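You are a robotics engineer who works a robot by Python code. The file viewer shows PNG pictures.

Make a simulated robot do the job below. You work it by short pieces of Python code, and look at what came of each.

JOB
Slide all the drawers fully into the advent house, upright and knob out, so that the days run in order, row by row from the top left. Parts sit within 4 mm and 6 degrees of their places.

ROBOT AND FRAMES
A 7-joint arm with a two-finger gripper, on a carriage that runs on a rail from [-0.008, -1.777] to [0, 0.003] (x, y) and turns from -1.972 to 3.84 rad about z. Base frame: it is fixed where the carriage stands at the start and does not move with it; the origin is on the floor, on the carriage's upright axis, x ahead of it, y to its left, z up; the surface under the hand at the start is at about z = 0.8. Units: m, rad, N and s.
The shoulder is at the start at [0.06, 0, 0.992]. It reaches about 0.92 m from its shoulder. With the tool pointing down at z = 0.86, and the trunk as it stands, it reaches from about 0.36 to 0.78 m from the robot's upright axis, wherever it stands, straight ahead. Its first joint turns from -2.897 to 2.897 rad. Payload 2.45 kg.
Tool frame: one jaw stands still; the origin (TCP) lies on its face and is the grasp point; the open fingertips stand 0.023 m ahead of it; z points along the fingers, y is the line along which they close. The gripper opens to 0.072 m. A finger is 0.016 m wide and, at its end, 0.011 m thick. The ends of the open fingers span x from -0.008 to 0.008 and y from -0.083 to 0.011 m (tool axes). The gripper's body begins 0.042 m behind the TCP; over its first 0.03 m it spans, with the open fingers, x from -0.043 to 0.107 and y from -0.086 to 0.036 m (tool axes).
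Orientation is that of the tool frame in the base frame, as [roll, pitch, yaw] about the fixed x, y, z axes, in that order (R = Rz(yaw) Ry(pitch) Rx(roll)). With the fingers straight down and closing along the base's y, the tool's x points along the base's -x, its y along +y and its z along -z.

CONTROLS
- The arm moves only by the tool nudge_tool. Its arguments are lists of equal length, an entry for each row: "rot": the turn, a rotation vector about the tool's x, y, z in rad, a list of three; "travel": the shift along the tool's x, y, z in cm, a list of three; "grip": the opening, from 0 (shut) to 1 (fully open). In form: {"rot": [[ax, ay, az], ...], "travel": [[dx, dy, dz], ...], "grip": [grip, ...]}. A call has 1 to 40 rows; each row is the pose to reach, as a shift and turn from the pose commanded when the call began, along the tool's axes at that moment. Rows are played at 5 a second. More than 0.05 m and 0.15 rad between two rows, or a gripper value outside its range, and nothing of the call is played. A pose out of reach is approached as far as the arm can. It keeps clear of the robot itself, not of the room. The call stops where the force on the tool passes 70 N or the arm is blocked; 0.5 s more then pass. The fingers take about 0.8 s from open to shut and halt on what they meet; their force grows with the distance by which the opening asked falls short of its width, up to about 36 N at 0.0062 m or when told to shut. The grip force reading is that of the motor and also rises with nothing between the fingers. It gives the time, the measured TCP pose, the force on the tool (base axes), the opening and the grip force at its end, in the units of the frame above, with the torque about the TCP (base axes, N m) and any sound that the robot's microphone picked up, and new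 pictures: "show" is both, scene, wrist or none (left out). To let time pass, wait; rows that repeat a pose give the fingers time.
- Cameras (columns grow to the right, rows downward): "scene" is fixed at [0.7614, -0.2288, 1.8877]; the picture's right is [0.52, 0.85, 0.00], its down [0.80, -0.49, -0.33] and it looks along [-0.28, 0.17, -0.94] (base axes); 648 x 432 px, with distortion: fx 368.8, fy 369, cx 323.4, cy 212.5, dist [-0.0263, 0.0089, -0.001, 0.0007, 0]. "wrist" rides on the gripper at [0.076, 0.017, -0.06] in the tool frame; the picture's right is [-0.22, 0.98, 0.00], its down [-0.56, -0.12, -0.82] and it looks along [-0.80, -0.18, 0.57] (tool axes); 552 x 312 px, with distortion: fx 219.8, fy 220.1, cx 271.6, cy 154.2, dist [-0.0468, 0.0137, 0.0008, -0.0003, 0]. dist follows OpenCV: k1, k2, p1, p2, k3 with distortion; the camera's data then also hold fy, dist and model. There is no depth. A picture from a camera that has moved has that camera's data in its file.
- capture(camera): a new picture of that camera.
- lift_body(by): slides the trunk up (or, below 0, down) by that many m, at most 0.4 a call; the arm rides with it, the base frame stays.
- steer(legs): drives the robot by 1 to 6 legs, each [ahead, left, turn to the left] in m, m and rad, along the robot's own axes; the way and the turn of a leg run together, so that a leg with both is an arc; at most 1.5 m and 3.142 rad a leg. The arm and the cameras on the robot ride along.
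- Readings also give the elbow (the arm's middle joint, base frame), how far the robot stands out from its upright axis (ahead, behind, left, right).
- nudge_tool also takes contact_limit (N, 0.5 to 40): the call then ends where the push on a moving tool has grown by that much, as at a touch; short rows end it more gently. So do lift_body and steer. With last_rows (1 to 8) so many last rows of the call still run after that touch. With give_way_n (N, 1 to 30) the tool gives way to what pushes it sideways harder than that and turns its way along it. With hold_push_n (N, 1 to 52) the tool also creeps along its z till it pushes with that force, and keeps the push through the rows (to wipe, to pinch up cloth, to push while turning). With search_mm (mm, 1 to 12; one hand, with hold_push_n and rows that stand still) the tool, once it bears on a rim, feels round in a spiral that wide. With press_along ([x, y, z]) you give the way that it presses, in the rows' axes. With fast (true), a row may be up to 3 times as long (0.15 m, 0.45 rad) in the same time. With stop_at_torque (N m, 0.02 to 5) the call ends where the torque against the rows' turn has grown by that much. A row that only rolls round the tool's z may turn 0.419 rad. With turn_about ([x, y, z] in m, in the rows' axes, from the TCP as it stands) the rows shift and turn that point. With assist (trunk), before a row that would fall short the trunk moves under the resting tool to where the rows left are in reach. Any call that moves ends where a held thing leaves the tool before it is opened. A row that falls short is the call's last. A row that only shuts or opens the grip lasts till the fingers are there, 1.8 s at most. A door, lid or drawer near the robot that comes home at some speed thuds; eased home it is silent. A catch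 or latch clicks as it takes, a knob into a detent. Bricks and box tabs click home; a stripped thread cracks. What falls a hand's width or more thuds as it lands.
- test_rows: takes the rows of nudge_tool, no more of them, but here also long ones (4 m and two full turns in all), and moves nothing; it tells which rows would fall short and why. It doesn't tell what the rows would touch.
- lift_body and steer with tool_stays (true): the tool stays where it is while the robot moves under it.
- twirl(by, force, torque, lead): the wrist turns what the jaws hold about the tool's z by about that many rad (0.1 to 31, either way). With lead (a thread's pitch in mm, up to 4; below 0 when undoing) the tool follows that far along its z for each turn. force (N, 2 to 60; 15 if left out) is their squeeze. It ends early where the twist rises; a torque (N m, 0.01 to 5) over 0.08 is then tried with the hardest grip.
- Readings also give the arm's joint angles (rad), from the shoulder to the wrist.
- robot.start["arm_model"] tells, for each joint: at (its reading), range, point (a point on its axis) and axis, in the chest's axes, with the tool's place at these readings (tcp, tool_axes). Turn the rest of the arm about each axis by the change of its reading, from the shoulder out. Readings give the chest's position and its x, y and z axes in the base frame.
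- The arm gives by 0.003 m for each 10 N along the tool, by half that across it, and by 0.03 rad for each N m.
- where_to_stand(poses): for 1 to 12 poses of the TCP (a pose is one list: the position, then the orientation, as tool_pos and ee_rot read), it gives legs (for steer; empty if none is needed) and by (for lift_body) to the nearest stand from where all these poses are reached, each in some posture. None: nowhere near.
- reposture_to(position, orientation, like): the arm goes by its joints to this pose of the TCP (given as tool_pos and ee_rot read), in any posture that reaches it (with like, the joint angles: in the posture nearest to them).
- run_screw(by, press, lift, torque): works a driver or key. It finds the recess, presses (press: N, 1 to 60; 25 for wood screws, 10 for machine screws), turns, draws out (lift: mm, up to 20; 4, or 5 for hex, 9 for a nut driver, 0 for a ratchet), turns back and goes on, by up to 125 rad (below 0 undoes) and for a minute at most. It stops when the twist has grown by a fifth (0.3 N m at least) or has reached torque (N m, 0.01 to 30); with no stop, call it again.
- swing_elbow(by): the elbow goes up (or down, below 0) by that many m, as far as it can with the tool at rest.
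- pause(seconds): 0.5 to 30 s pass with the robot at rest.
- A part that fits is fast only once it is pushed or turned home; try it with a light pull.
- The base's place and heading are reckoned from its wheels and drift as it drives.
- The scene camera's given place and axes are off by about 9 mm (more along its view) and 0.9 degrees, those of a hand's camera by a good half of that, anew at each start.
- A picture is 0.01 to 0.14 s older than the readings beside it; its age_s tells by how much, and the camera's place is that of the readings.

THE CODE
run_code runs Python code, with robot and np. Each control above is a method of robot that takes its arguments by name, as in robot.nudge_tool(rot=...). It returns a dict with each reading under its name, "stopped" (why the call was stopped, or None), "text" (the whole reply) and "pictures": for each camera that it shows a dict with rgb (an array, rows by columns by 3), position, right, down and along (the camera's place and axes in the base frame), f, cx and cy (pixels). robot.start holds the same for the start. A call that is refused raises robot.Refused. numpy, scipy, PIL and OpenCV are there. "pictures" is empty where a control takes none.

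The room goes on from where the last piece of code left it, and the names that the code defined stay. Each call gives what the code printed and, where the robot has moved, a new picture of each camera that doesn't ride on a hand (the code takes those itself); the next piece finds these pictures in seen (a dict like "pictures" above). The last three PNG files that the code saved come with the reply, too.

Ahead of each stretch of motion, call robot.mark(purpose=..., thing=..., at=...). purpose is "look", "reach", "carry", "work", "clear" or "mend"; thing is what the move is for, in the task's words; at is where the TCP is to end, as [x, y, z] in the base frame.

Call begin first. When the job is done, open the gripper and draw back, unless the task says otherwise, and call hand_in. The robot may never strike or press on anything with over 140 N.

Request:
begin()

```text
The code runs in /workdir/runs/start0.
time_s: 0.0
tool_pos: [0.3792, -0.029, 1.1772]
ee_rot: [3.141, 0.001, 3.141]
wrist_force: [-0.4, -0.3, 0.4]
moment: [0.03, 0.01, 0.0]
width: 0.0722
gripper_force: 0.0
joint angles: [-0.033, -0.101, -0.112, 1.915, -0.48, 1.583, -0.545]
elbow: [0.0558, -0.0034, 1.3997]
trunk travel left (down, up): [-0.475, 0.115]
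robot x, y, heading: [-0.0016, 0.0014, -0.001]
stands out: [0.441, 0.228, 0.224, 1.988]
chest position: [-0.0006, 0.0006, 0.9921]
chest axes: [[1.0, 0.0, 0.0], [0.0, 1.0, 0.0], [0.0, 0.0, 1.0]]
at 0 s; pictures: scene
```

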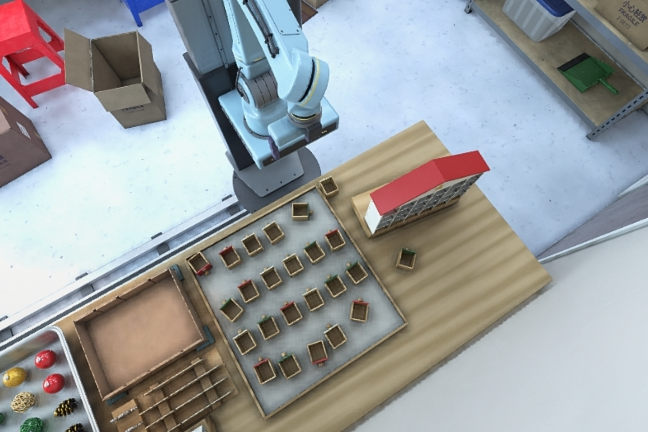

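```python
import json, cv2
from PIL import Image
print({k:(v if k!='pictures' else list(v.keys())) for k,v in robot.start.items()})
s=robot.capture(camera='scene'); w=robot.capture(camera='wrist')
print(s.keys())
def info(p): return {k:v for k,v in p.items() if k!='rgb'}
S0=s['pictures']['scene']; W0=w['pictures']['wrist']
print(info(S0)); print(info(W0))
def save(name,a,sc=1,box=None):
    if box is not None: a=a[box[1]:box[3],box[0]:box[2]]
    if sc!=1: a=cv2.resize(a,None,fx=sc,fy=sc,interpolation=cv2.INTER_CUBIC)
    Image.fromarray(a).save(name)
save('s_tray.png',S0['rgb'],4,(170,165,430,425))
save('s_house.png',S0['rgb'],6,(340,130,510,290))
save('w0.png',W0['rgb'],2)
```

```text
{'stopped': None, 'text': 'time_s: 0.0\ntool_pos: [0.3792, -0.029, 1.1772]\nee_rot: [3.141, 0.001, 3.141]\nwrist_force: [-0.4, -0.3, 0.4]\nmoment: [0.03, 0.01, 0.0]\nwidth: 0.0722\ngripper_force: 0.0\njoint angles: [-0.033, -0.101, -0.112, 1.915, -0.48, 1.583, -0.545]\nelbow: [0.0558, -0.0034, 1.3997]\ntrunk travel left (down, up): [-0.475, 0.115]\nrobot x, y, heading: [-0.0016, 0.0014, -0.001]\nstands out: [0.441, 0.228, 0.224, 1.988]\nchest position: [-0.0006, 0.0006, 0.9921]\nchest axes: [[1.0, 0.0, 0.0], [0.0, 1.0, 0.0], [0.0, 0.0, 1.0]]', 'time_s': 0.0, 'tool_pos': [0.3792, -0.029, 1.1772], 'ee_rot': [3.141, 0.001, 3.141], 'wrist_force': [-0.4, -0.3, 0.4], 'moment': [0.03, 0.01, 0.0], 'width': 0.0722, 'gripper_force': 0.0, 'joint angles': [-0.033, -0.101, -0.112, 1.915, -0.48, 1.583, -0.545], 'elbow': [0.0558, -0.0034, 1.3997], 'trunk travel left (down, up)': [-0.475, 0.115], 'robot x, y, heading': [-0.0016, 0.0014, -0.001], 'stands out': [0.441, 0.228, 0.224, 1.988], 'chest position': [-0.0006, 0.0006, 0.9921], 'chest axes': [[1.0, 0.0, 0.0], [0.0, 1.0, 0.0], [0.0, 0.0, 1.0]], 'pictures':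 ['scene', 'wrist'], 'arm_model': {'at': [-0.03386, -0.10158, -0.1124, 1.91463, -0.48066, 1.58371, -0.54419], 'range': [[-2.86234, 2.86234], [-1.46608, 2.05949], [-2.56563, 2.56563], [0.03491, 2.56563], [-2.86234, 2.86234], [-2.86234, 2.86234], [-3.00197, 3.00197]], 'point': [[0.06, 0.0, -0.1684], [0.06, 0.0, 0.0], [0.0477, -0.0004, 0.1211], [0.0568, -0.0044, 0.4076], [0.1664, -0.0131, 0.4199], [0.3797, -0.0292, 0.3669], [0.3797, -0.0292, 0.2969]], 'axis': [[0.0, 0.0, -1.0], [-0.0339, 0.9994, 0.0], [-0.1013, -0.0034, 0.9948], [0.0779, 0.9969, 0.0114], [0.9679, -0.0729, -0.2404], [0.4483, 0.7409, -0.5001], [0.0, 0.0, -1.0]], 'slides': [False, False, False, False, False, False, False], 'tcp': [0.3797, -0.0292, 0.1853], 'tool_axes': [[-1.0, 0.0, 0.0], [0.0, 1.0, 0.0], [0.0, 0.0, -1.0]]}}
dict_keys(['stopped', 'text', 'taken', 'pictures'])
{'position': array([ 0.7614, -0.2288,  1.8877]), 'right': array([0.5239, 0.8518, 0.    ]), 'down': array([ 0.8039, -0.4944, -0.3305]), 'along': array([-0.2815,  0.1731, -0.9438]), 'f': 368.8, 'cx': 323.4, 'cy': 212.5, 'fy': 369.0, 'dist': array([-0.0263,  0.0089, -0.001 ,  0.0007,  0.    ]), 'model': 'radial', 'age_s': 0.098}
{'position': array([ 0.3042, -0.0122,  1.2371]), 'right': array([ 2.171e-01,  9.761e-01, -8.000e-04]), 'down': array([ 0.5592, -0.1237,  0.8198]), 'along': array([ 0.8001, -0.1784, -0.5727]), 'f': 219.8, 'cx': 271.6, 'cy': 154.2, 'fy': 220.1, 'dist': array([-0.0468,  0.0137,  0.0008, -0.0003,  0.    ]), 'model': 'radial', 'age_s': 0.095}
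at 0 s; pictures: s_tray.png, s_house.png, w0.png
```

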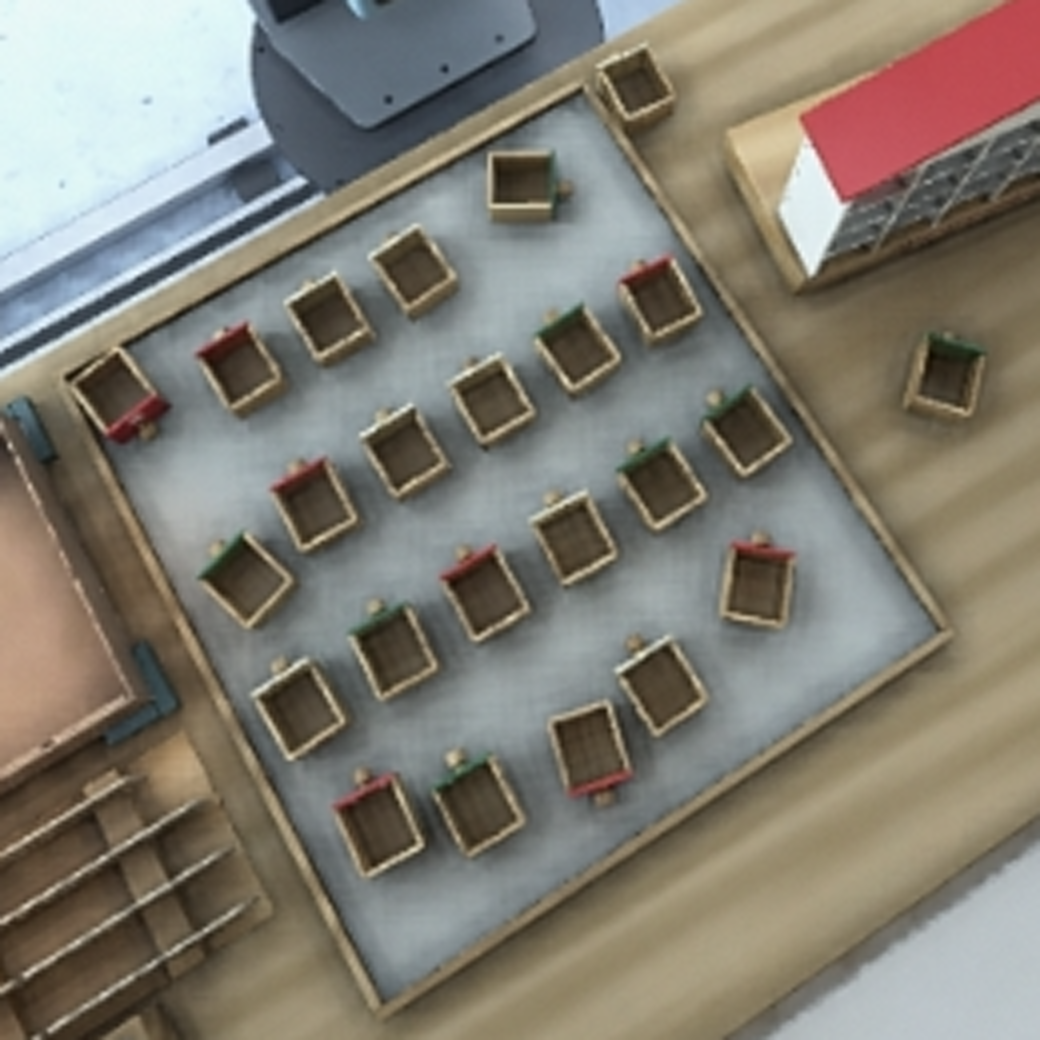

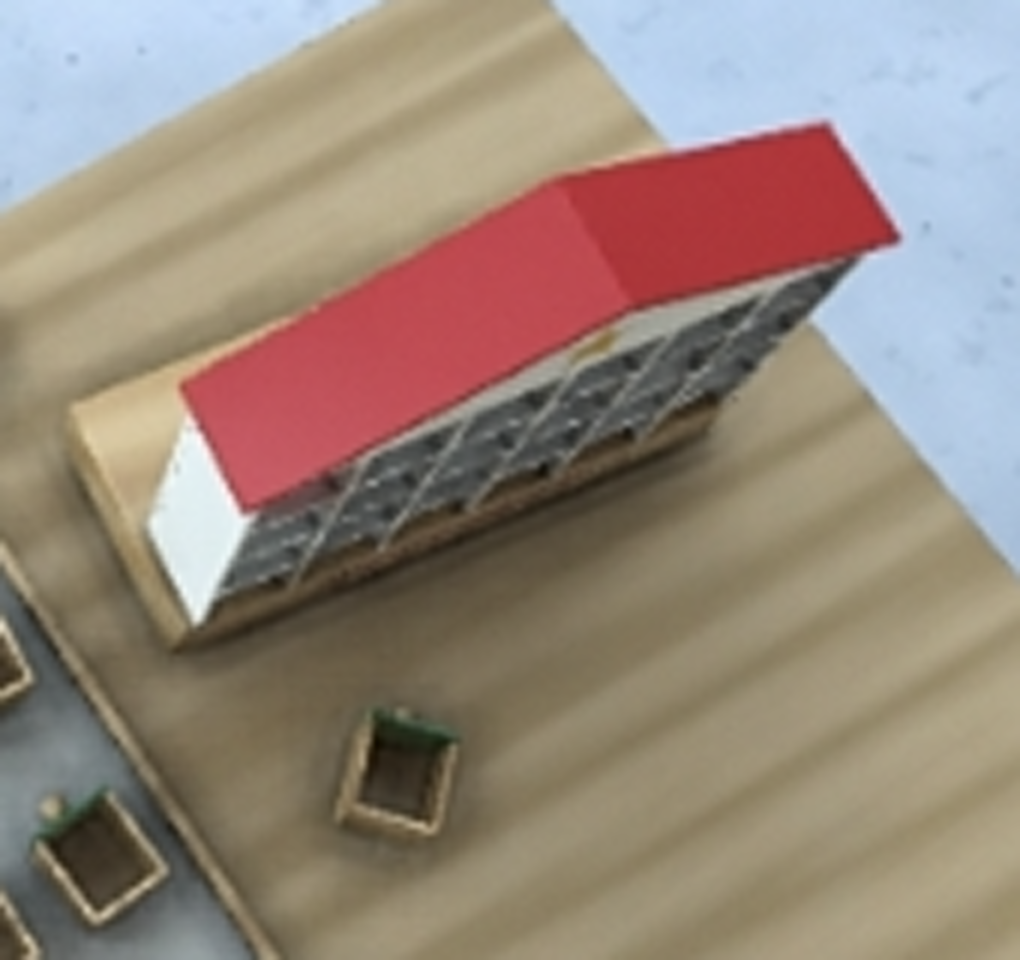

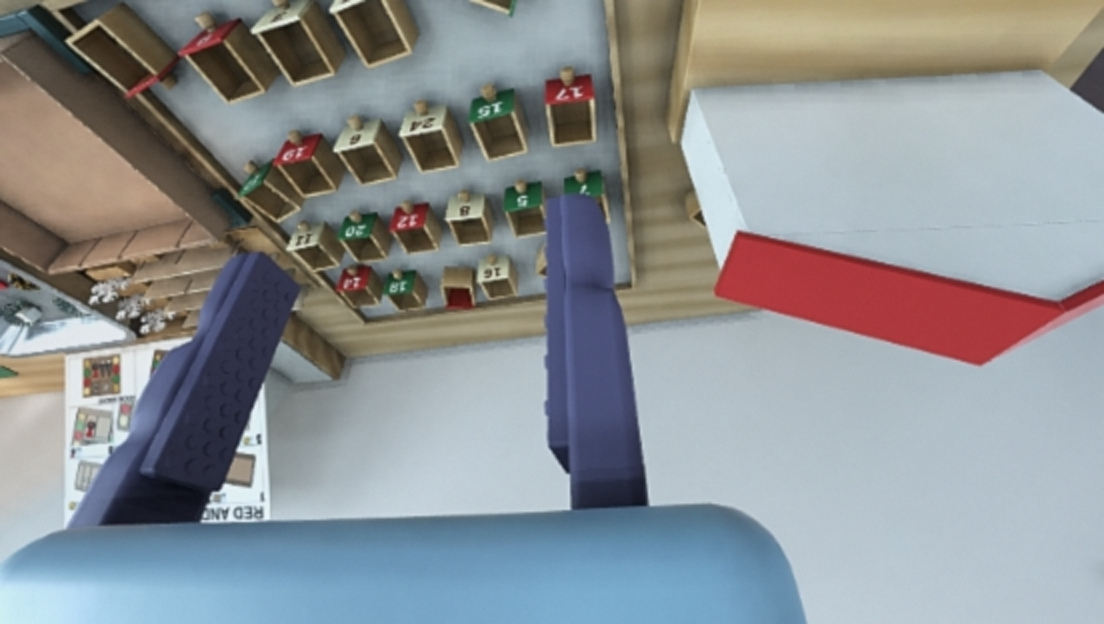

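```python
from scipy.spatial.transform import Rotation as Rot
def avgcap(cam,n=6):
    ps=[robot.capture(camera=cam)['pictures'][cam] for _ in range(n)]
    p=dict(ps[-1]); p['rgb']=np.mean([q['rgb'].astype(float) for q in ps],0).round().astype(np.uint8); return p
S0=avgcap('scene',8); W0=avgcap('wrist',8)
def Kof(p): return np.array([[p['f'],0,p['cx']],[0,p['fy'],p['cy']],[0,0,1.]])
def Rof(p):
    R=np.stack([p['right'],p['down'],p['along']],1); u,s,vt=np.linalg.svd(R); return u@vt
def rays(p,uv):
    uv=np.array(uv,float).reshape(-1,1,2)
    n=cv2.undistortPointsIter(uv,Kof(p),np.array(p['dist']),None,None,(3,50,1e-9)).reshape(-1,2)
    d=np.c_[n,np.ones(len(n))]@Rof(p).T
    return d/np.linalg.norm(d,axis=1,keepdims=True)
def onz(p,uv,z):
    d=rays(p,uv); t=(z-p['position'][2])/d[:,2]; return p['position']+d*t[:,None]
def proj(p,X):
    X=np.array(X,float).reshape(-1,3); c=(X-p['position'])@Rof(p)
    x=c[:,0]/c[:,2]; y=c[:,1]/c[:,2]; k1,k2,p1,p2,k3=p['dist']; r2=x*x+y*y
    f=1+k1*r2+k2*r2*r2
    xd=x*f+2*p1*x*y+p2*(r2+2*x*x); yd=y*f+p1*(r2+2*y*y)+2*p2*x*y
    return np.c_[p['f']*xd+p['cx'],p['fy']*yd+p['cy']]
def tri(obs):
    A=np.zeros((3,3));b=np.zeros(3)
    for p,uv in obs:
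        d=rays(p,[uv])[0]; M=np.eye(3)-np.outer(d,d); A+=M;b+=M@p['position']
    X=np.linalg.solve(A,b); return X,[np.round(proj(p,X)[0]-uv,1) for p,uv in obs]
a=W0['rgb'][0:170,20:330][::-1,::-1]
save('w0f.png',np.ascontiguousarray(a),5)
save('s_all.png',S0['rgb'],2)
def c6(u,v): return (340+(u+.5)/6-.5,130+(v+.5)/6-.5)
def c4(u,v): return (170+(u+.5)/4-.5,165+(v+.5)/4-.5)
def w2(u,v): return ((u+.5)/2-.5,(v+.5)/2-.5)
print('roof back -y',tri([(S0,c6(180,387)),(W0,w2(737,232))]))
print('roof front -y',tri([(S0,c6(246,513)),(W0,w2(716,295))]))
print('ridge back',tri([(S0,c6(560,178)),(W0,w2(1062,303))]))
print('ridge front',tri([(S0,c6(634,306)),(W0,w2(981,364))]))
print('wall back bot',tri([(S0,c6(147,522)),(W0,w2(692,90))]))
print('wall front bot',tri([(S0,c6(200,624)),(W0,w2(681,143))]))
print('tray far corner',tri([(S0,c4(950,632)),(W0,w2(634,287))]))
print('tray far corner2',tri([(S0,c4(383,1015)),(W0,w2(364,323))]))
print('base',onz(S0,[c6(70,408),c6(180,645),c6(715,415)],0.82))
print('tray',onz(S0,[c4(585,87),c4(65,378),c4(950,632),c4(383,1015)],0.81))
print('table',onz(S0,[(424,121),(552,280)],0.8))
```

```text
roof back -y (array([0.52538986, 0.05807338, 1.03607503]), [array([ 2.2, -1.7]), array([-5.7, -0.3])])
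roof front -y (array([0.58644127, 0.04932384, 1.04008031]), [array([ 2.5, -1.8]), array([-5.2, -0.6])])
ridge back (array([0.5457953 , 0.21435692, 1.10153754]), [array([ 1.2, -2.3]), array([-8.6, -0.5])])
ridge front (array([0.60628539, 0.20416254, 1.10570931]), [array([ 1.7, -2.6]), array([-7.4, -1. ])])
wall back bot (array([0.52842787, 0.06329933, 0.85990624]), [array([ 2.4, -1.4]), array([-4.7, -0. ])])
wall front bot (array([0.58456154, 0.05668605, 0.85572095]), [array([ 2.2, -1.2]), array([-3.8, -0.1])])
tray far corner (array([8.42222852e-01, 9.37252027e-05, 8.30749729e-01]), [array([ 2.3, -1.1]), array([-2.3, -0.3])])
tray far corner2 (array([ 0.8459451 , -0.45123363,  0.83009744]), [array([1.4, 0. ]), array([-1.1, -0.1])])
base [[0.44646582 0.06660455 0.82      ]
 [0.58199796 0.0441025  0.82      ]
 [0.62535876 0.34998388 0.82      ]]
tray [[ 0.35261607 -0.00545438  0.81      ]
 [ 0.35072638 -0.45721396  0.81      ]
 [ 0.84281335 -0.00252426  0.81      ]
 [ 0.84550618 -0.45862035  0.81      ]]
table [[0.33468906 0.4387413  0.8       ]
 [0.9722057  0.43596657 0.8       ]]
at 0 s; pictures: w0f.png, s_all.png
```

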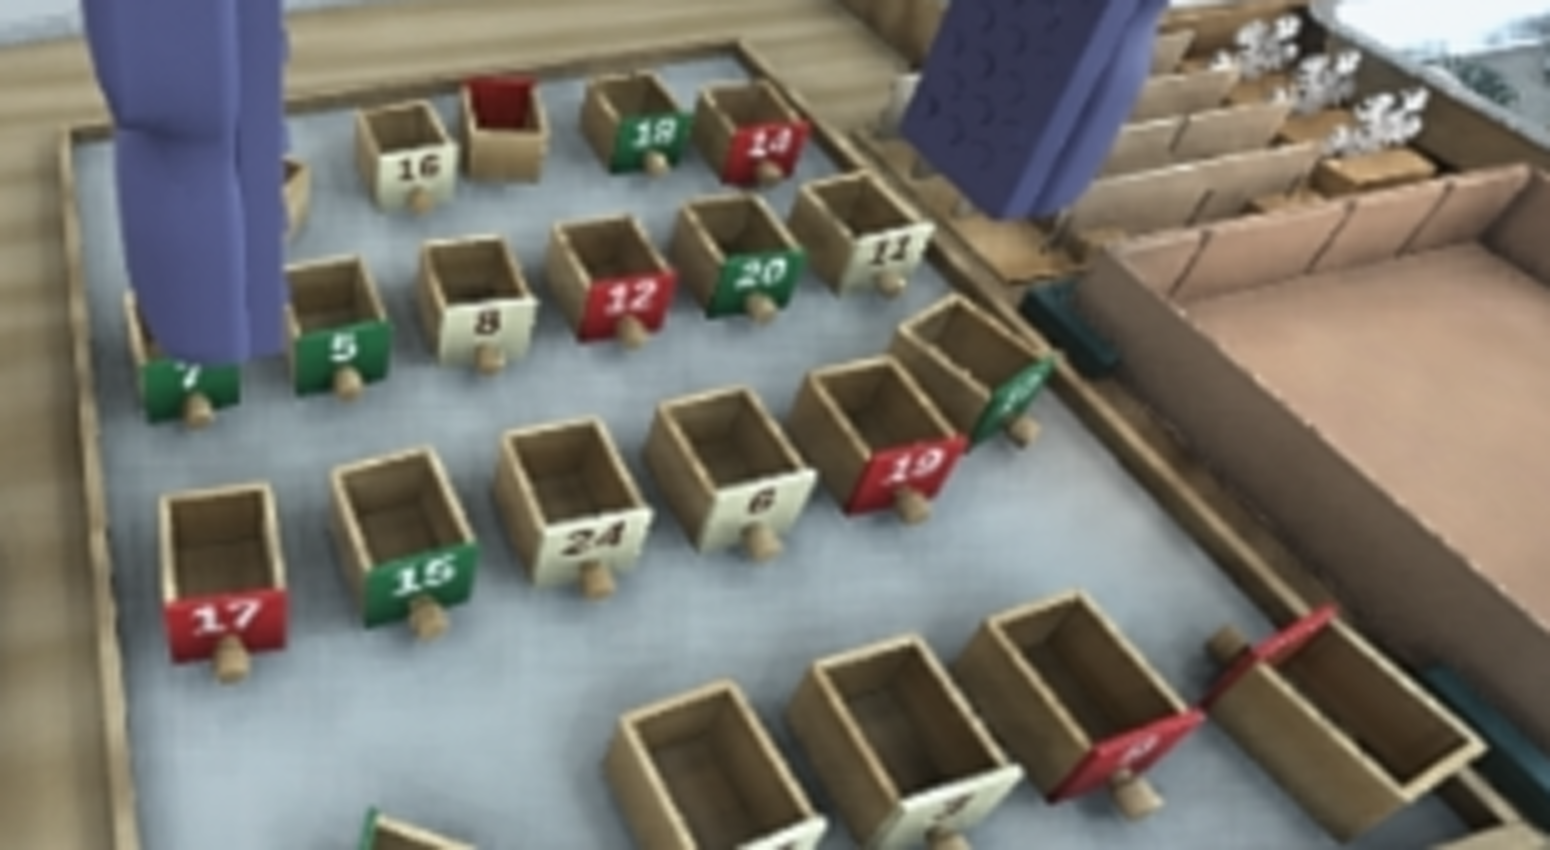

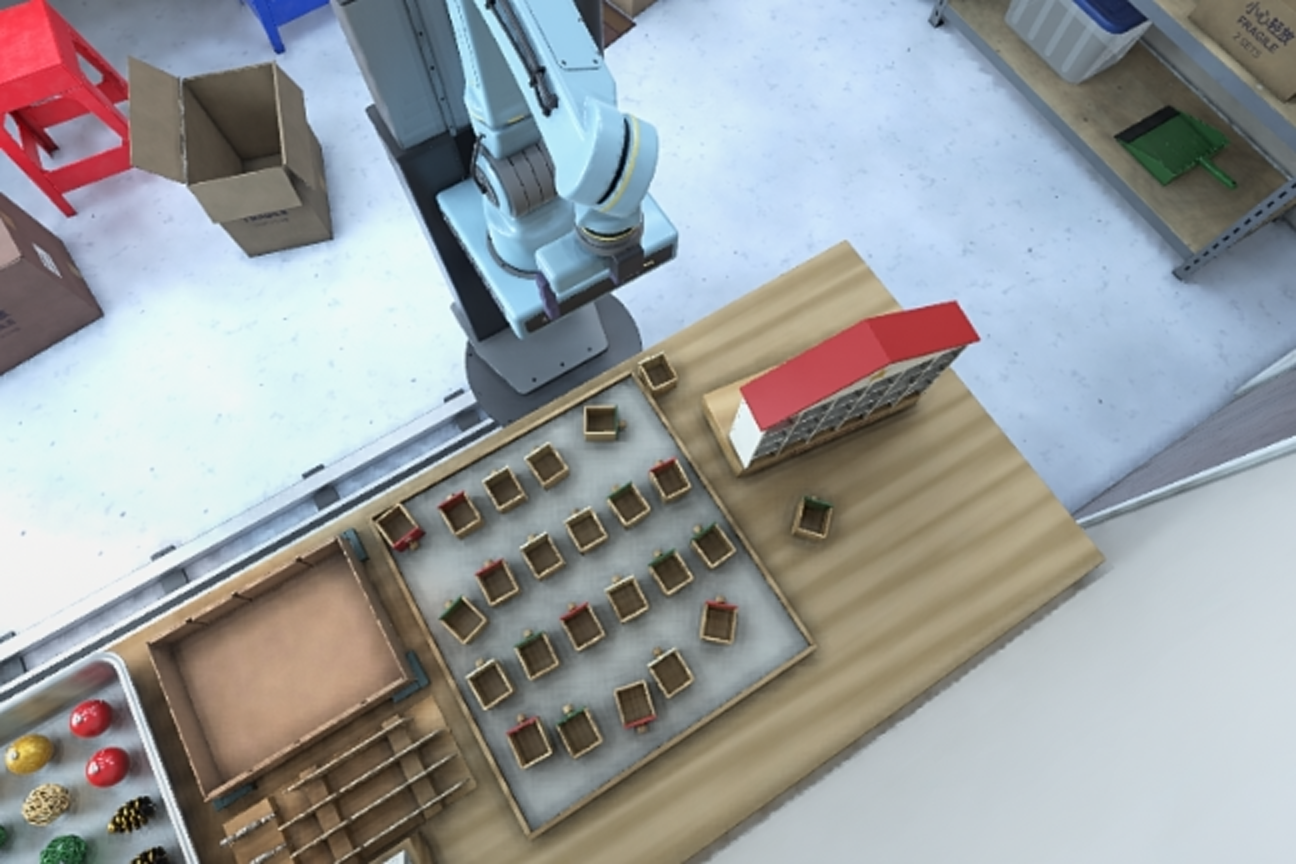

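```python
def T_of(r):
    T=np.eye(4); T[:3,:3]=Rot.from_euler('xyz',r['ee_rot']).as_matrix(); T[:3,3]=r['tool_pos']; return T
T0=T_of(robot.start)
def tf(T,X): return np.array(X,float).reshape(-1,3)@T[:3,:3].T+T[:3,3]
Tc_nom=np.eye(4); Tc_nom[:3,:3]=T0[:3,:3].T@Rof(W0); Tc_nom[:3,3]=T0[:3,:3].T@(W0['position']-T0[:3,3])
print(Tc_nom.round(4))
def draw(p,segs,sc=3,col=(255,255,0),img=None,box=None):
    a=cv2.resize(p['rgb'],None,fx=sc,fy=sc,interpolation=cv2.INTER_CUBIC) if img is None else img
    for A,B in segs:
        P=np.linspace(A,B,6)
        if (((P-p['position'])@p['along'])<0.01).any(): continue
        q=(proj(p,P)+.5)*sc-.5
        if np.abs(q).max()>8000: continue
        cv2.polylines(a,[(q*16).round().astype(np.int32)],False,col,1,cv2.LINE_AA,4)
    return a
def boxsegs(lo,hi,T=np.eye(4)):
    c=np.array([[x,y,z] for x in(lo[0],hi[0]) for y in(lo[1],hi[1]) for z in(lo[2],hi[2])]); c=tf(T,c)
    return [(c[i],c[j]) for i in range(8) for j in range(i+1,8) if bin(i^j).count('1')==1]
sg=boxsegs([-.008,0,-.042],[.008,.011,.023],T0)+boxsegs([-.008,-.083,-.042],[.008,-.072,.023],T0)
Image.fromarray(draw(W0,sg,3)).save('a.png')
sg+=boxsegs([-.043,-.086,-.072],[.107,.036,-.042],T0)
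Image.fromarray(draw(S0,sg,8)[60*8:190*8,240*8:360*8]).save('b.png')
save('c.png',S0['rgb'],8,(240,60,360,190))
```

```text
[[-0.2165 -0.5601 -0.7996  0.075 ]
 [ 0.9763 -0.1229 -0.1783  0.0168]
 [ 0.0016 -0.8193  0.5734 -0.06  ]
 [ 0.      0.      0.      1.    ]]
at 0 s; pictures: a.png, b.png, c.png
```

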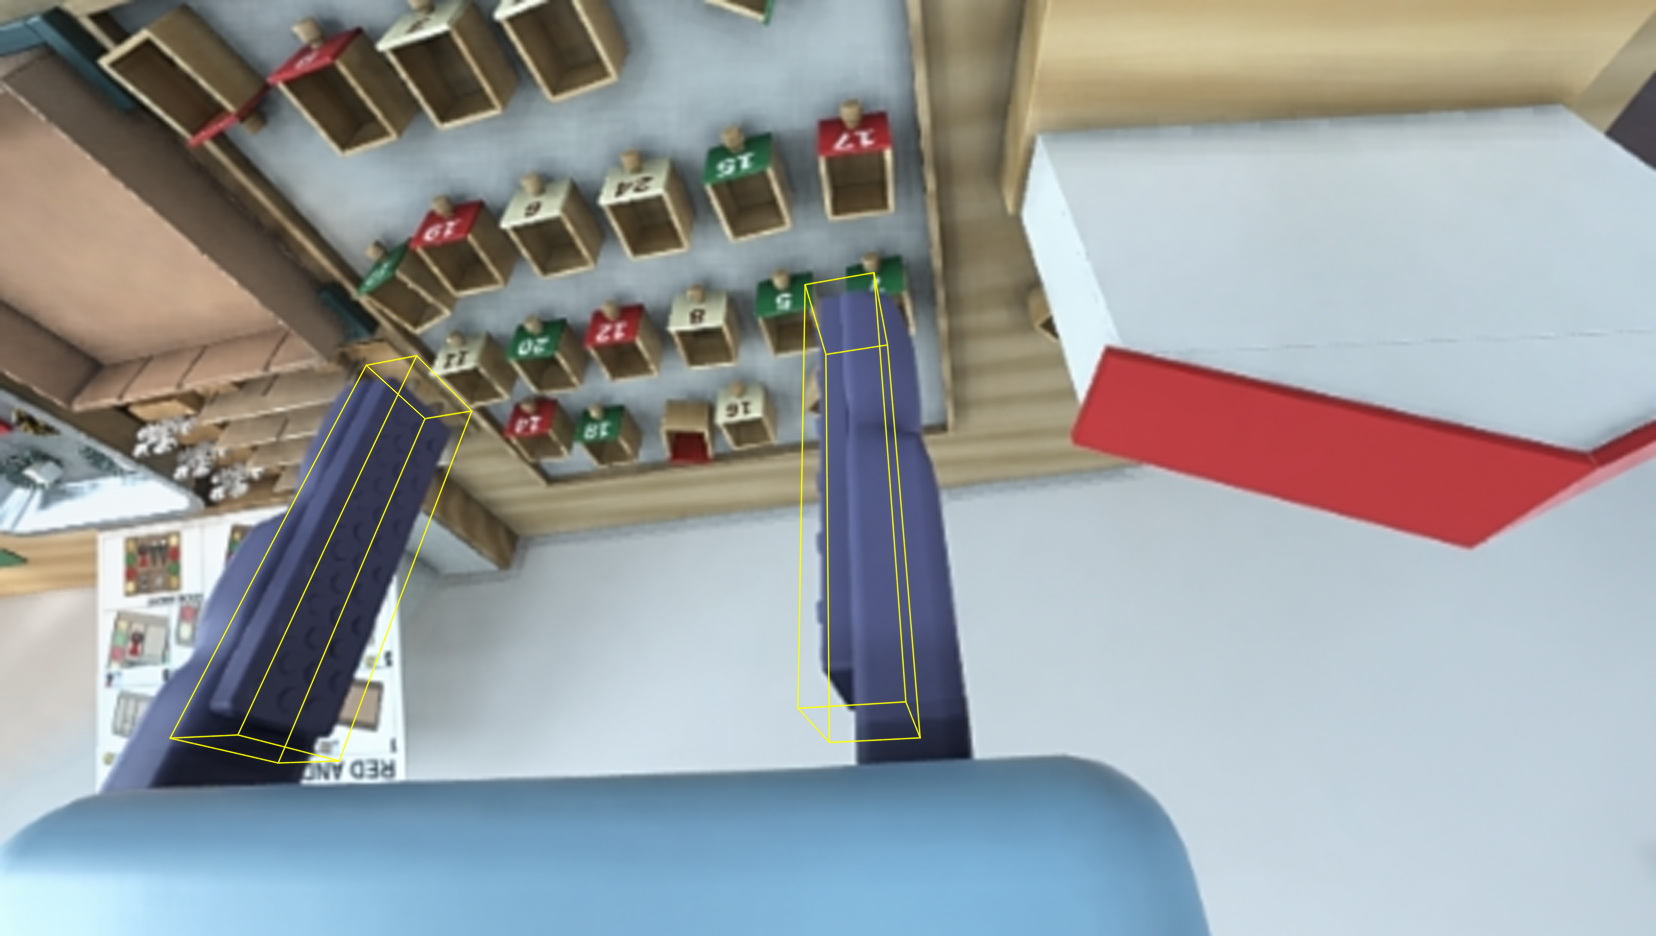

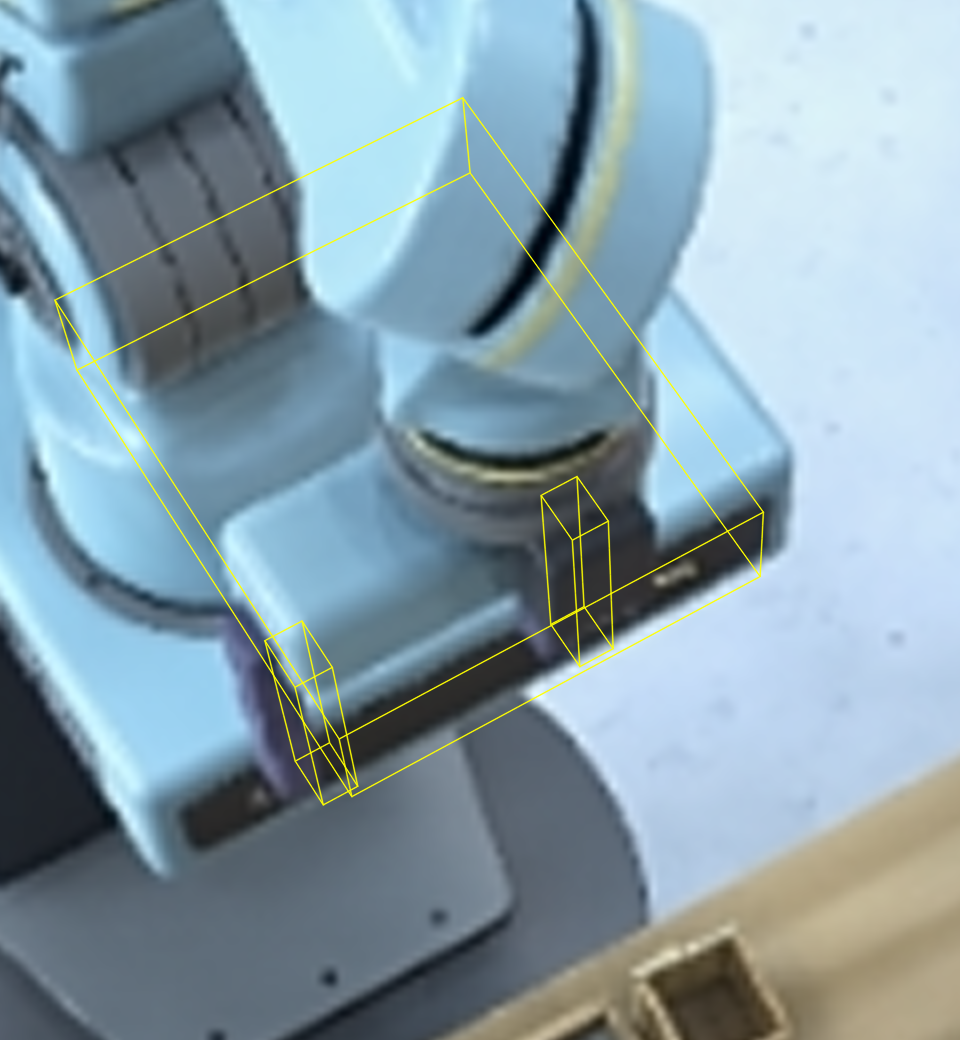

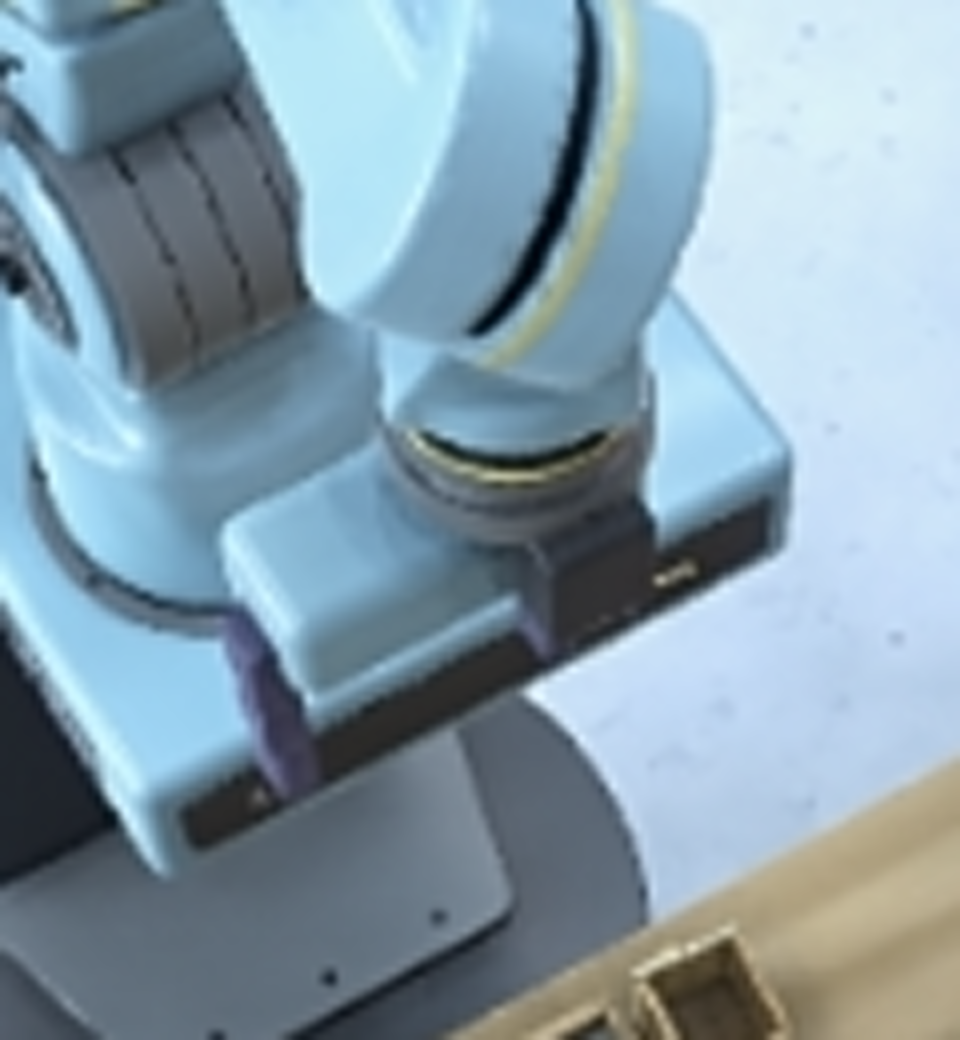

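```python
from scipy.spatial.transform import Slerp
from scipy.optimize import least_squares
D=np.deg2rad
def Rz(a): return Rot.from_euler('z',a).as_matrix()
def Ry(a): return Rot.from_euler('y',a).as_matrix()
def Rx(a): return Rot.from_euler('x',a).as_matrix()
RD=np.diag([-1.,1,-1])
def mk(p,R):
    T=np.eye(4); T[:3,:3]=R; T[:3,3]=p; return T
def tool(p,yaw,tilt=0):  # yaw: heading the fingers lean toward (deg), tilt from vertical (deg)
    return mk(p,Rz(D(yaw))@Ry(-D(tilt))@RD)
inv=np.linalg.inv
ST={'cmd':T0.copy(),'grip':1.0,'last':robot.start}
def path(wps,start=None,g0=None,v=0.04,w=0.13,blend=0.03,ease=True):
    """wps: list of (T,grip). returns smooth, evenly timed poses"""
    Ts=[ST['cmd'] if start is None else start]+[x[0] for x in wps]; gs=[ST['grip'] if g0 is None else g0]+[x[1] for x in wps]
    P=[];Q=[];G=[]
    for a,b,ga,gb in zip(Ts[:-1],Ts[1:],gs[:-1],gs[1:]):
        d=np.linalg.norm(b[:3,3]-a[:3,3]); rv=Rot.from_matrix(a[:3,:3].T@b[:3,:3]).as_rotvec()
        n=max(2,int(max(d/v,np.linalg.norm(rv)/w)*40))
        for s in np.arange(n)/n:
            P.append(a[:3,3]*(1-s)+b[:3,3]*s); Q.append(Rot.from_matrix(a[:3,:3]@Rot.from_rotvec(rv*s).as_matrix()).as_quat()); G.append(ga*(1-s)+gb*s)
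    P.append(Ts[-1][:3,3]);Q.append(Rot.from_matrix(Ts[-1][:3,:3]).as_quat());G.append(gs[-1])
    P=np.array(P);Q=np.array(Q);G=np.array(G)
    for i in range(1,len(Q)):
        if Q[i]@Q[i-1]<0: Q[i]=-Q[i]
    k=max(1,int(2*blend/v*40)) if ease else 1
    X=np.c_[P,Q,G]; X=np.r_[np.repeat(X[:1],k,0),X,np.repeat(X[-1:],k,0)]
    X=np.stack([np.convolve(X[:,j],np.ones(k)/k,'valid') for j in range(8)],1)
    n=max(1,int(np.ceil((len(X)-1)/40)))
    idx=np.linspace(0,len(X)-1,n+1)[1:].round().astype(int)
    return [(mk(X[i,:3],Rot.from_quat(X[i,3:7]).as_matrix()),float(np.clip(X[i,7],0,1))) for i in idx]
def rows(ps,start=None):
    A=inv(ST['cmd'] if start is None else start); L=[A@T for T,g in ps]
    return dict(rot=[Rot.from_matrix(x[:3,:3]).as_rotvec().round(5).tolist() for x in L],travel=[(x[:3,3]*100).round(4).tolist() for x in L],grip=[round(g,4) for T,g in ps])
VIEWS=[]
def play(ps,quiet=False,**kw):
    for i in range(0,len(ps),40):
        c=ps[i:i+40]; r=robot.nudge_tool(**rows(c),**kw); ST['last']=r; ST['grip']=c[-1][1]
        ST['cmd']=c[-1][0].copy() if not r['stopped'] else T_of(r)
        if r['stopped']: break
    e=inv(c[-1][0])@T_of(r)
    if not quiet or r['stopped']: print('t',r['time_s'],'pos',r['tool_pos'],'err mm',((T_of(r)[:3,3]-c[-1][0][:3,3])*1e3).round(1),'deg',np.rad2deg(Rot.from_matrix(e[:3,:3]).as_rotvec()).round(2),'F',r['wrist_force'],'w',r['width'],'gf',r['gripper_force'],'q',r['joint angles'],'STOP:' if r['stopped'] else '',r['stopped'] or '', [l for l in r['text'].split('\n') if 'sound' in l or 'heard' in l])
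    return r
def look(n=4):
    robot.capture(camera='wrist')
    p=avgcap('wrist',n); p['T']=T_of(ST['last']); p['w']=ST['last']['width']; p['Tn']=mk(p['position'],Rof(p)); VIEWS.append(p); return p
W0['T']=T0; W0['w']=0.0722; W0['Tn']=mk(W0['position'],Rof(W0)); VIEWS.append(W0)
def test(wps,start=None):
    print(robot.test_rows(**rows(wps))['text'])
hov=tool([0.541,0.214,1.17],82)
test([(tool([0.44,0.06,1.21],30),1),(hov,1),(tool([0.541,0.214,1.085],82),1),(tool([0.57,0.33,1.095],0),1)])
```

```text
every row is in reach
at 0 s; pictures: scene
```

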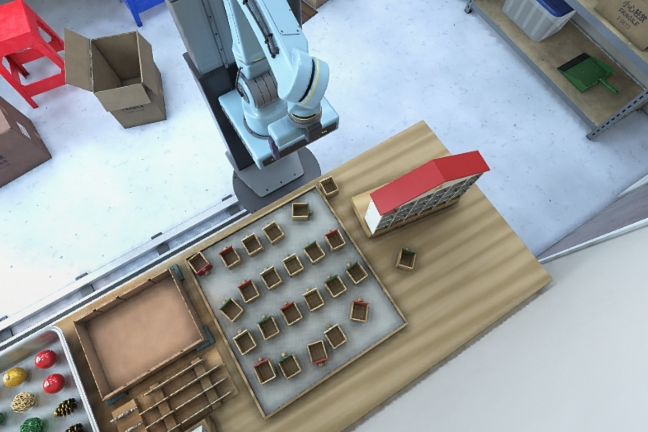

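```python
robot.mark(purpose='reach',thing='advent house (roof ridge), to turn its front into reach',at=[0.541,0.214,1.085])
play(path([(tool([0.445,0.055,1.19],30),1)])); W1=look(); S1=avgcap('scene',4)
play(path([(tool([0.515,0.15,1.185],64),1)])); W2=look(); S2=avgcap('scene',4)
for p in VIEWS:
    A=inv(p['T'])@p['Tn']; print(A[:3,3].round(4),Rot.from_matrix(A[:3,:3]).as_rotvec().round(4))
save('a.png',W1['rgb'],3); save('b.png',W2['rgb'],3)
```

```text
t 1.6 pos [0.4461, 0.0548, 1.1917] err mm [ 1.1 -0.2  1.7] deg [ 0.02  0.06 -0.06] F [0.4, 0.6, -0.1] w 0.0722 gf 0.0 q [-0.145, 0.065, -0.005, 1.691, -0.501, 1.66, -0.887]   []
t 3.5 pos [0.517, 0.1508, 1.1878] err mm [2.  0.8 2.8] deg [-0.03 -0.06 -0.26] F [0.6, 0.1, -0.5] w 0.0722 gf 0.0 q [-0.227, 0.297, 0.126, 1.395, -0.576, 1.749, -1.309]   []
[ 0.075   0.0168 -0.06  ] [-0.6814 -0.8517  1.6331]
[ 0.076  0.017 -0.059] [-0.6841 -0.8509  1.634 ]
[ 0.0768  0.0166 -0.0596] [-0.6831 -0.8484  1.6367]
at 3 s; pictures: scene, a.png, b.png
```

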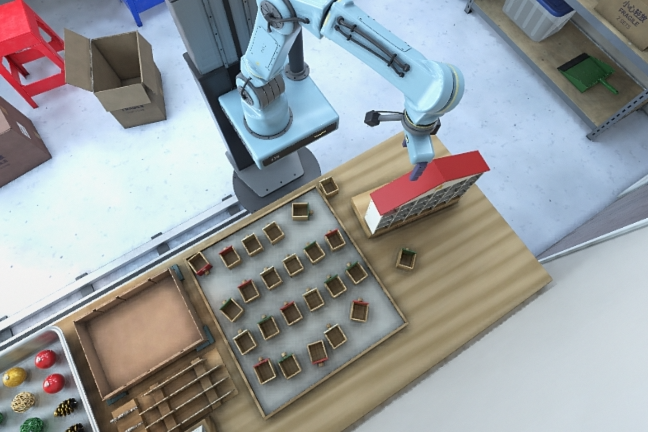

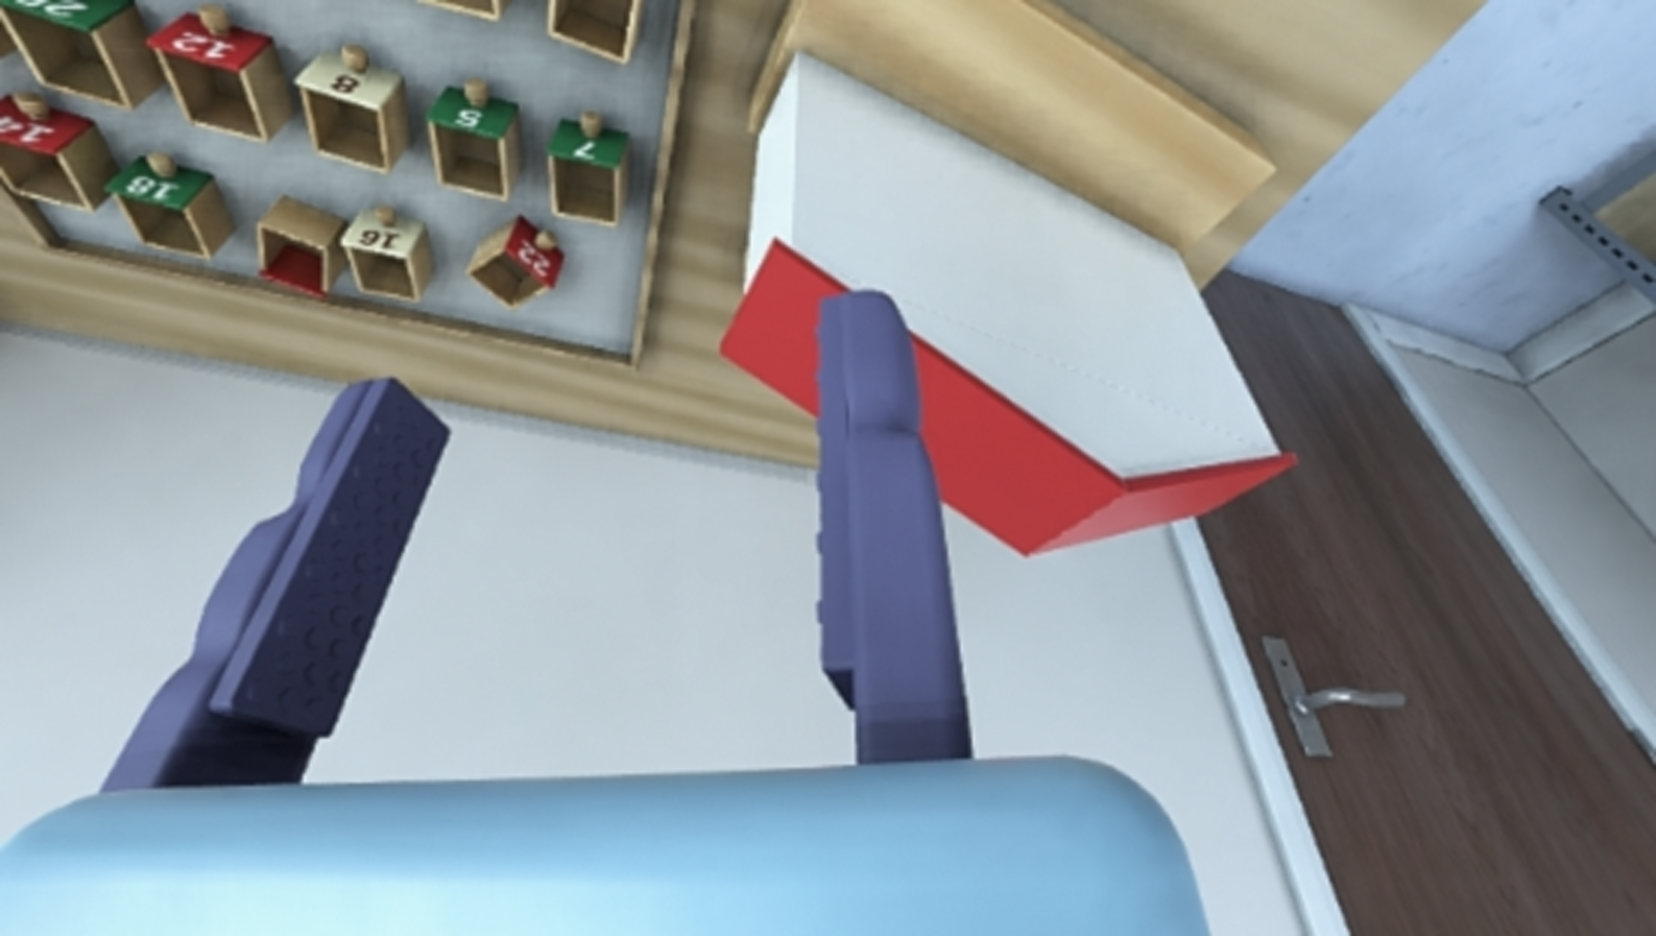

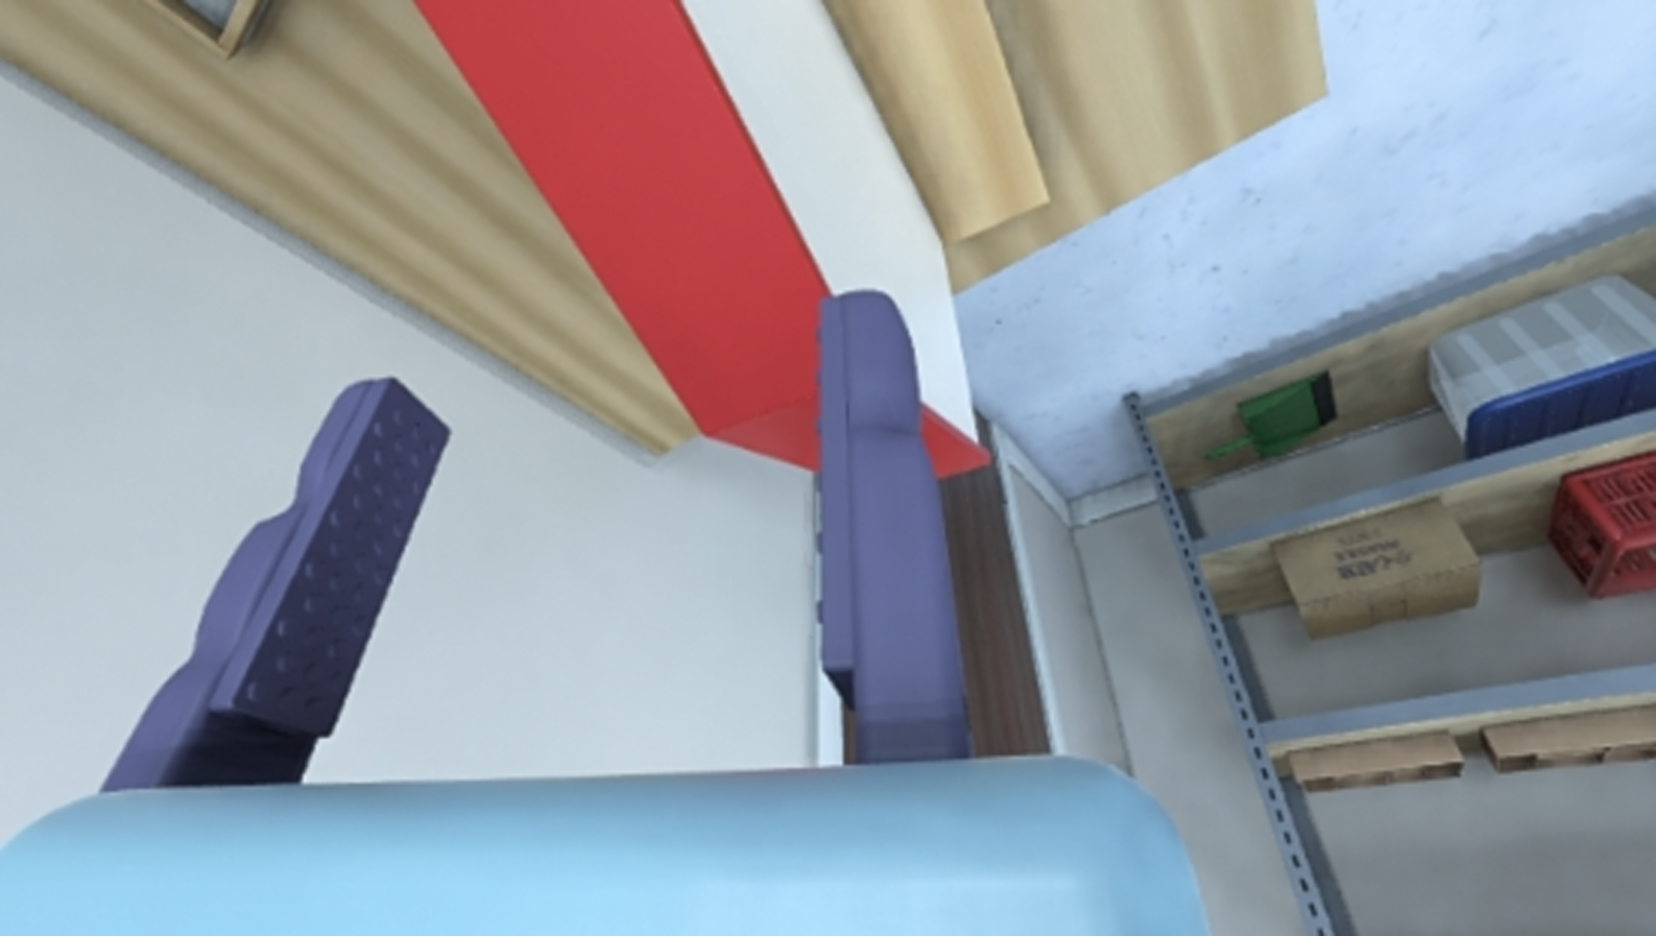

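```python
Rn=Rot.from_matrix([ (inv(p['T'])@p['Tn'])[:3,:3] for p in VIEWS]).mean().as_matrix()
print(Rn.round(4))
al=np.array([-.076,-.017,0.06])
TCN=mk([0.076,0.017,-0.06],Rn)
def six(x): return mk(x[:3],Rot.from_rotvec(x[3:6]).as_matrix())
CAL={'w':np.zeros(6),'s':np.zeros(6)}
def cam(p,cw=None,cs=None):
    q=dict(p)
    if 'Tn' in p: T=p['Tn']@six(CAL['w'] if cw is None else cw)
    else: T=mk(p['position'],Rof(p))@six(CAL['s'] if cs is None else cs)
    q['position']=T[:3,3]; q['right'],q['down'],q['along']=T[:3,0],T[:3,1],T[:3,2]; return q
def Ttool(p): return p['Tn']@inv(TCN)
for p in VIEWS: print(Ttool(p)[:3,3].round(4),p['T'][:3,3])
def w3(u,v): return ((u+.5)/3-.5,(v+.5)/3-.5)
OBS={'rb-':[(W0,w3(1106,347)),(W1,w3(776,238)),(S0,c6(180,387))],
'rf-':[(W0,w3(1072,441)),(W1,w3(720,349)),(S0,c6(246,513))],
'ridb':[(W0,w3(1595,467)),(W1,w3(1126,489)),(S0,c6(560,178))],
'ridf':[(W0,w3(1471,548)),(W1,w3(1027,556)),(W2,w3(703,435)),(S0,c6(634,306))],
'rb+':[(W1,w3(1298,459)),(W2,w3(991,459)),(S0,c6(829,121))],
'wb-':[(W0,w3(1038,135)),(W1,w3(799,52)),(S0,c6(147,522))],
'wb+':[(W0,w3(1562,104)),(W1,w3(1178,251)),(W2,w3(944,241))],
'bb+':[(W1,w3(1275,168)),(W2,w3(1048,201))],
'tr+':[(W0,w3(951,432)),(W1,w3(637,366)),(W2,w3(229,58)),(S0,c4(952,633))],
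'tr-':[(W0,w3(547,484)),(W1,w3(48,248)),(S0,c4(383,1018))],
'tab':[(W2,w3(1328,95)),(S0,w2(848,240))]}
FING=[([.008,-.072,.023],w3(392,377)),([-.008,-.072,.023],w3(451,431)),([.008,0,.023],w3(821,298))]
names=list(OBS); X0=np.array([tri(OBS[n])[0] for n in names])
def res(x):
    cw,cs=x[:6],x[6:12]; X=x[12:].reshape(-1,3); r=[]
    for n,P in zip(names,X):
        for p,uv in OBS[n]: r+=list((proj(cam(p,cw,cs),P)[0]-uv)/0.5)
    for P,uv in FING: r+=list((proj(cam(W0,cw,cs),tf(Ttool(W0),P))[0]-uv)/1.5)
    r+=list(cw[:3]/.004)+list(cw[3:]/.007)+list(cs[:3]/.008)+list(cs[3:]/.012)
    return np.array(r)
o=least_squares(res,np.r_[np.zeros(12),X0.ravel()],x_scale=0.01)
CAL['w'],CAL['s']=o.x[:6],o.x[6:12]; print(o.x[:12].round(4),o.cost); print(o.fun.round(1))
PT=dict(zip(names,o.x[12:].reshape(-1,3)))
for n in names: print(n,PT[n].round(4))
print((TCN@six(CAL['w'])).round(4))
```

```text
[[-2.169e-01 -5.599e-01 -7.996e-01]
 [ 9.762e-01 -1.249e-01 -1.774e-01]
 [-5.000e-04 -8.191e-01  5.737e-01]]
[ 0.3802 -0.0293  1.1772] [ 0.3792 -0.029   1.1772]
[0.4461 0.0549 1.1908] [0.4461 0.0548 1.1917]
[0.5169 0.1499 1.1873] [0.517  0.1508 1.1878]
[-0.0023 -0.0032  0.0104  0.0086  0.0022 -0.0016 -0.0008  0.0114 -0.0118
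  0.0078  0.0124 -0.0009] 23.44151709317798
[ 0.6 -0.6 -0.8  0.3  0.1 -0.1  0.4 -0.4 -0.5  0.2  0.2 -0.1  0.5 -1.2
 -0.8  1.4 -0.7  0.3 -0.8  0.4 -1.7  0.4  2.2  0.4  0.1  0.2 -0.4 -0.
  0.6  0.2  0.   0.4  0.8 -0.1 -1.  -0.3  0.6  0.   0.5 -0.1 -0.1  0.
 -0.9 -0.5  0.2  0.1 -0.2 -0.2  1.3  0.3 -0.9  1.4  0.7 -1.4  0.4  0.5
  0.1  0.5  0.2 -0.3 -0.3 -0.  -0.7 -0.2 -0.2 -1.4  0.2 -0.5  0.8  0.4
 -0.8  0.2 -0.6 -0.8  2.6  1.2  0.3 -0.2 -0.1  1.4 -1.5  0.6  1.  -0.1]
rb- [0.5324 0.0637 1.024 ]
rf- [0.5947 0.0544 1.027 ]
ridb [0.5566 0.2231 1.0939]
ridf [0.6184 0.2136 1.095 ]
rb+ [0.5792 0.3843 1.0262]
wb- [0.5355 0.0707 0.8447]
wb+ [0.5791 0.3727 0.8418]
bb+ [0.5083 0.3948 0.8334]
tr+ [0.858  0.0071 0.8121]
tr- [ 0.858  -0.4535  0.8112]
tab [0.3253 0.4772 0.7761]
[[-2.143e-01 -5.671e-01 -7.953e-01  7.000e-02]
 [ 9.768e-01 -1.248e-01 -1.742e-01  1.330e-02]
 [-4.000e-04 -8.141e-01  5.807e-01 -5.140e-02]
 [ 0.000e+00  0.000e+00  0.000e+00  1.000e+00]]
at 3 s; pictures: none, as the robot has not moved
```

```python
def look(n=4):
    robot.capture(camera='wrist')
    p=avgcap('wrist',n); p['T']=T_of(ST['last']); p['w']=ST['last']['width']; p['Tn']=mk(p['position'],Rof(p)); p['q']=ST['last']['joint angles']; VIEWS.append(p)
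    ST['cmd']=Ttool(p); return p
ST['cmd']=Ttool(W2)
play(path([(tool([0.5521,0.2238,1.135],81.7),1)])); W3=look(); print(ST['cmd'].round(4))
S3=avgcap('scene',4)
c=cam(W3); T=Ttool(W3)
sg=boxsegs([-.008,0,-.042],[.008,.011,.023],T)+boxsegs([-.008,-.083,-.042],[.008,-.072,.023],T)
sg+=[(PT['ridb'],PT['ridf']),(PT['ridb'],PT['rb-']),(PT['ridf'],PT['rf-']),(PT['ridb'],PT['rb+'])]
Image.fromarray(draw(c,sg,3)).save('a.png'); save('b.png',S3['rgb'],6,(350,70,520,240))
```

```text
t 4.6 pos [0.5518, 0.2237, 1.1341] err mm [-0.3 -0.1 -0.9] deg [0.26 0.46 0.13] F [-0.7, -1.0, 0.4] w 0.0722 gf 0.1 q [-0.305, 0.466, 0.201, 1.299, -0.6, 1.662, -1.422]   []
[[-0.1489 -0.9889  0.0035  0.5516]
 [-0.9888  0.1488 -0.008   0.223 ]
 [ 0.0073 -0.0046 -1.      1.1328]
 [ 0.      0.      0.      1.    ]]
at 5 s; pictures: scene, a.png, b.png
```

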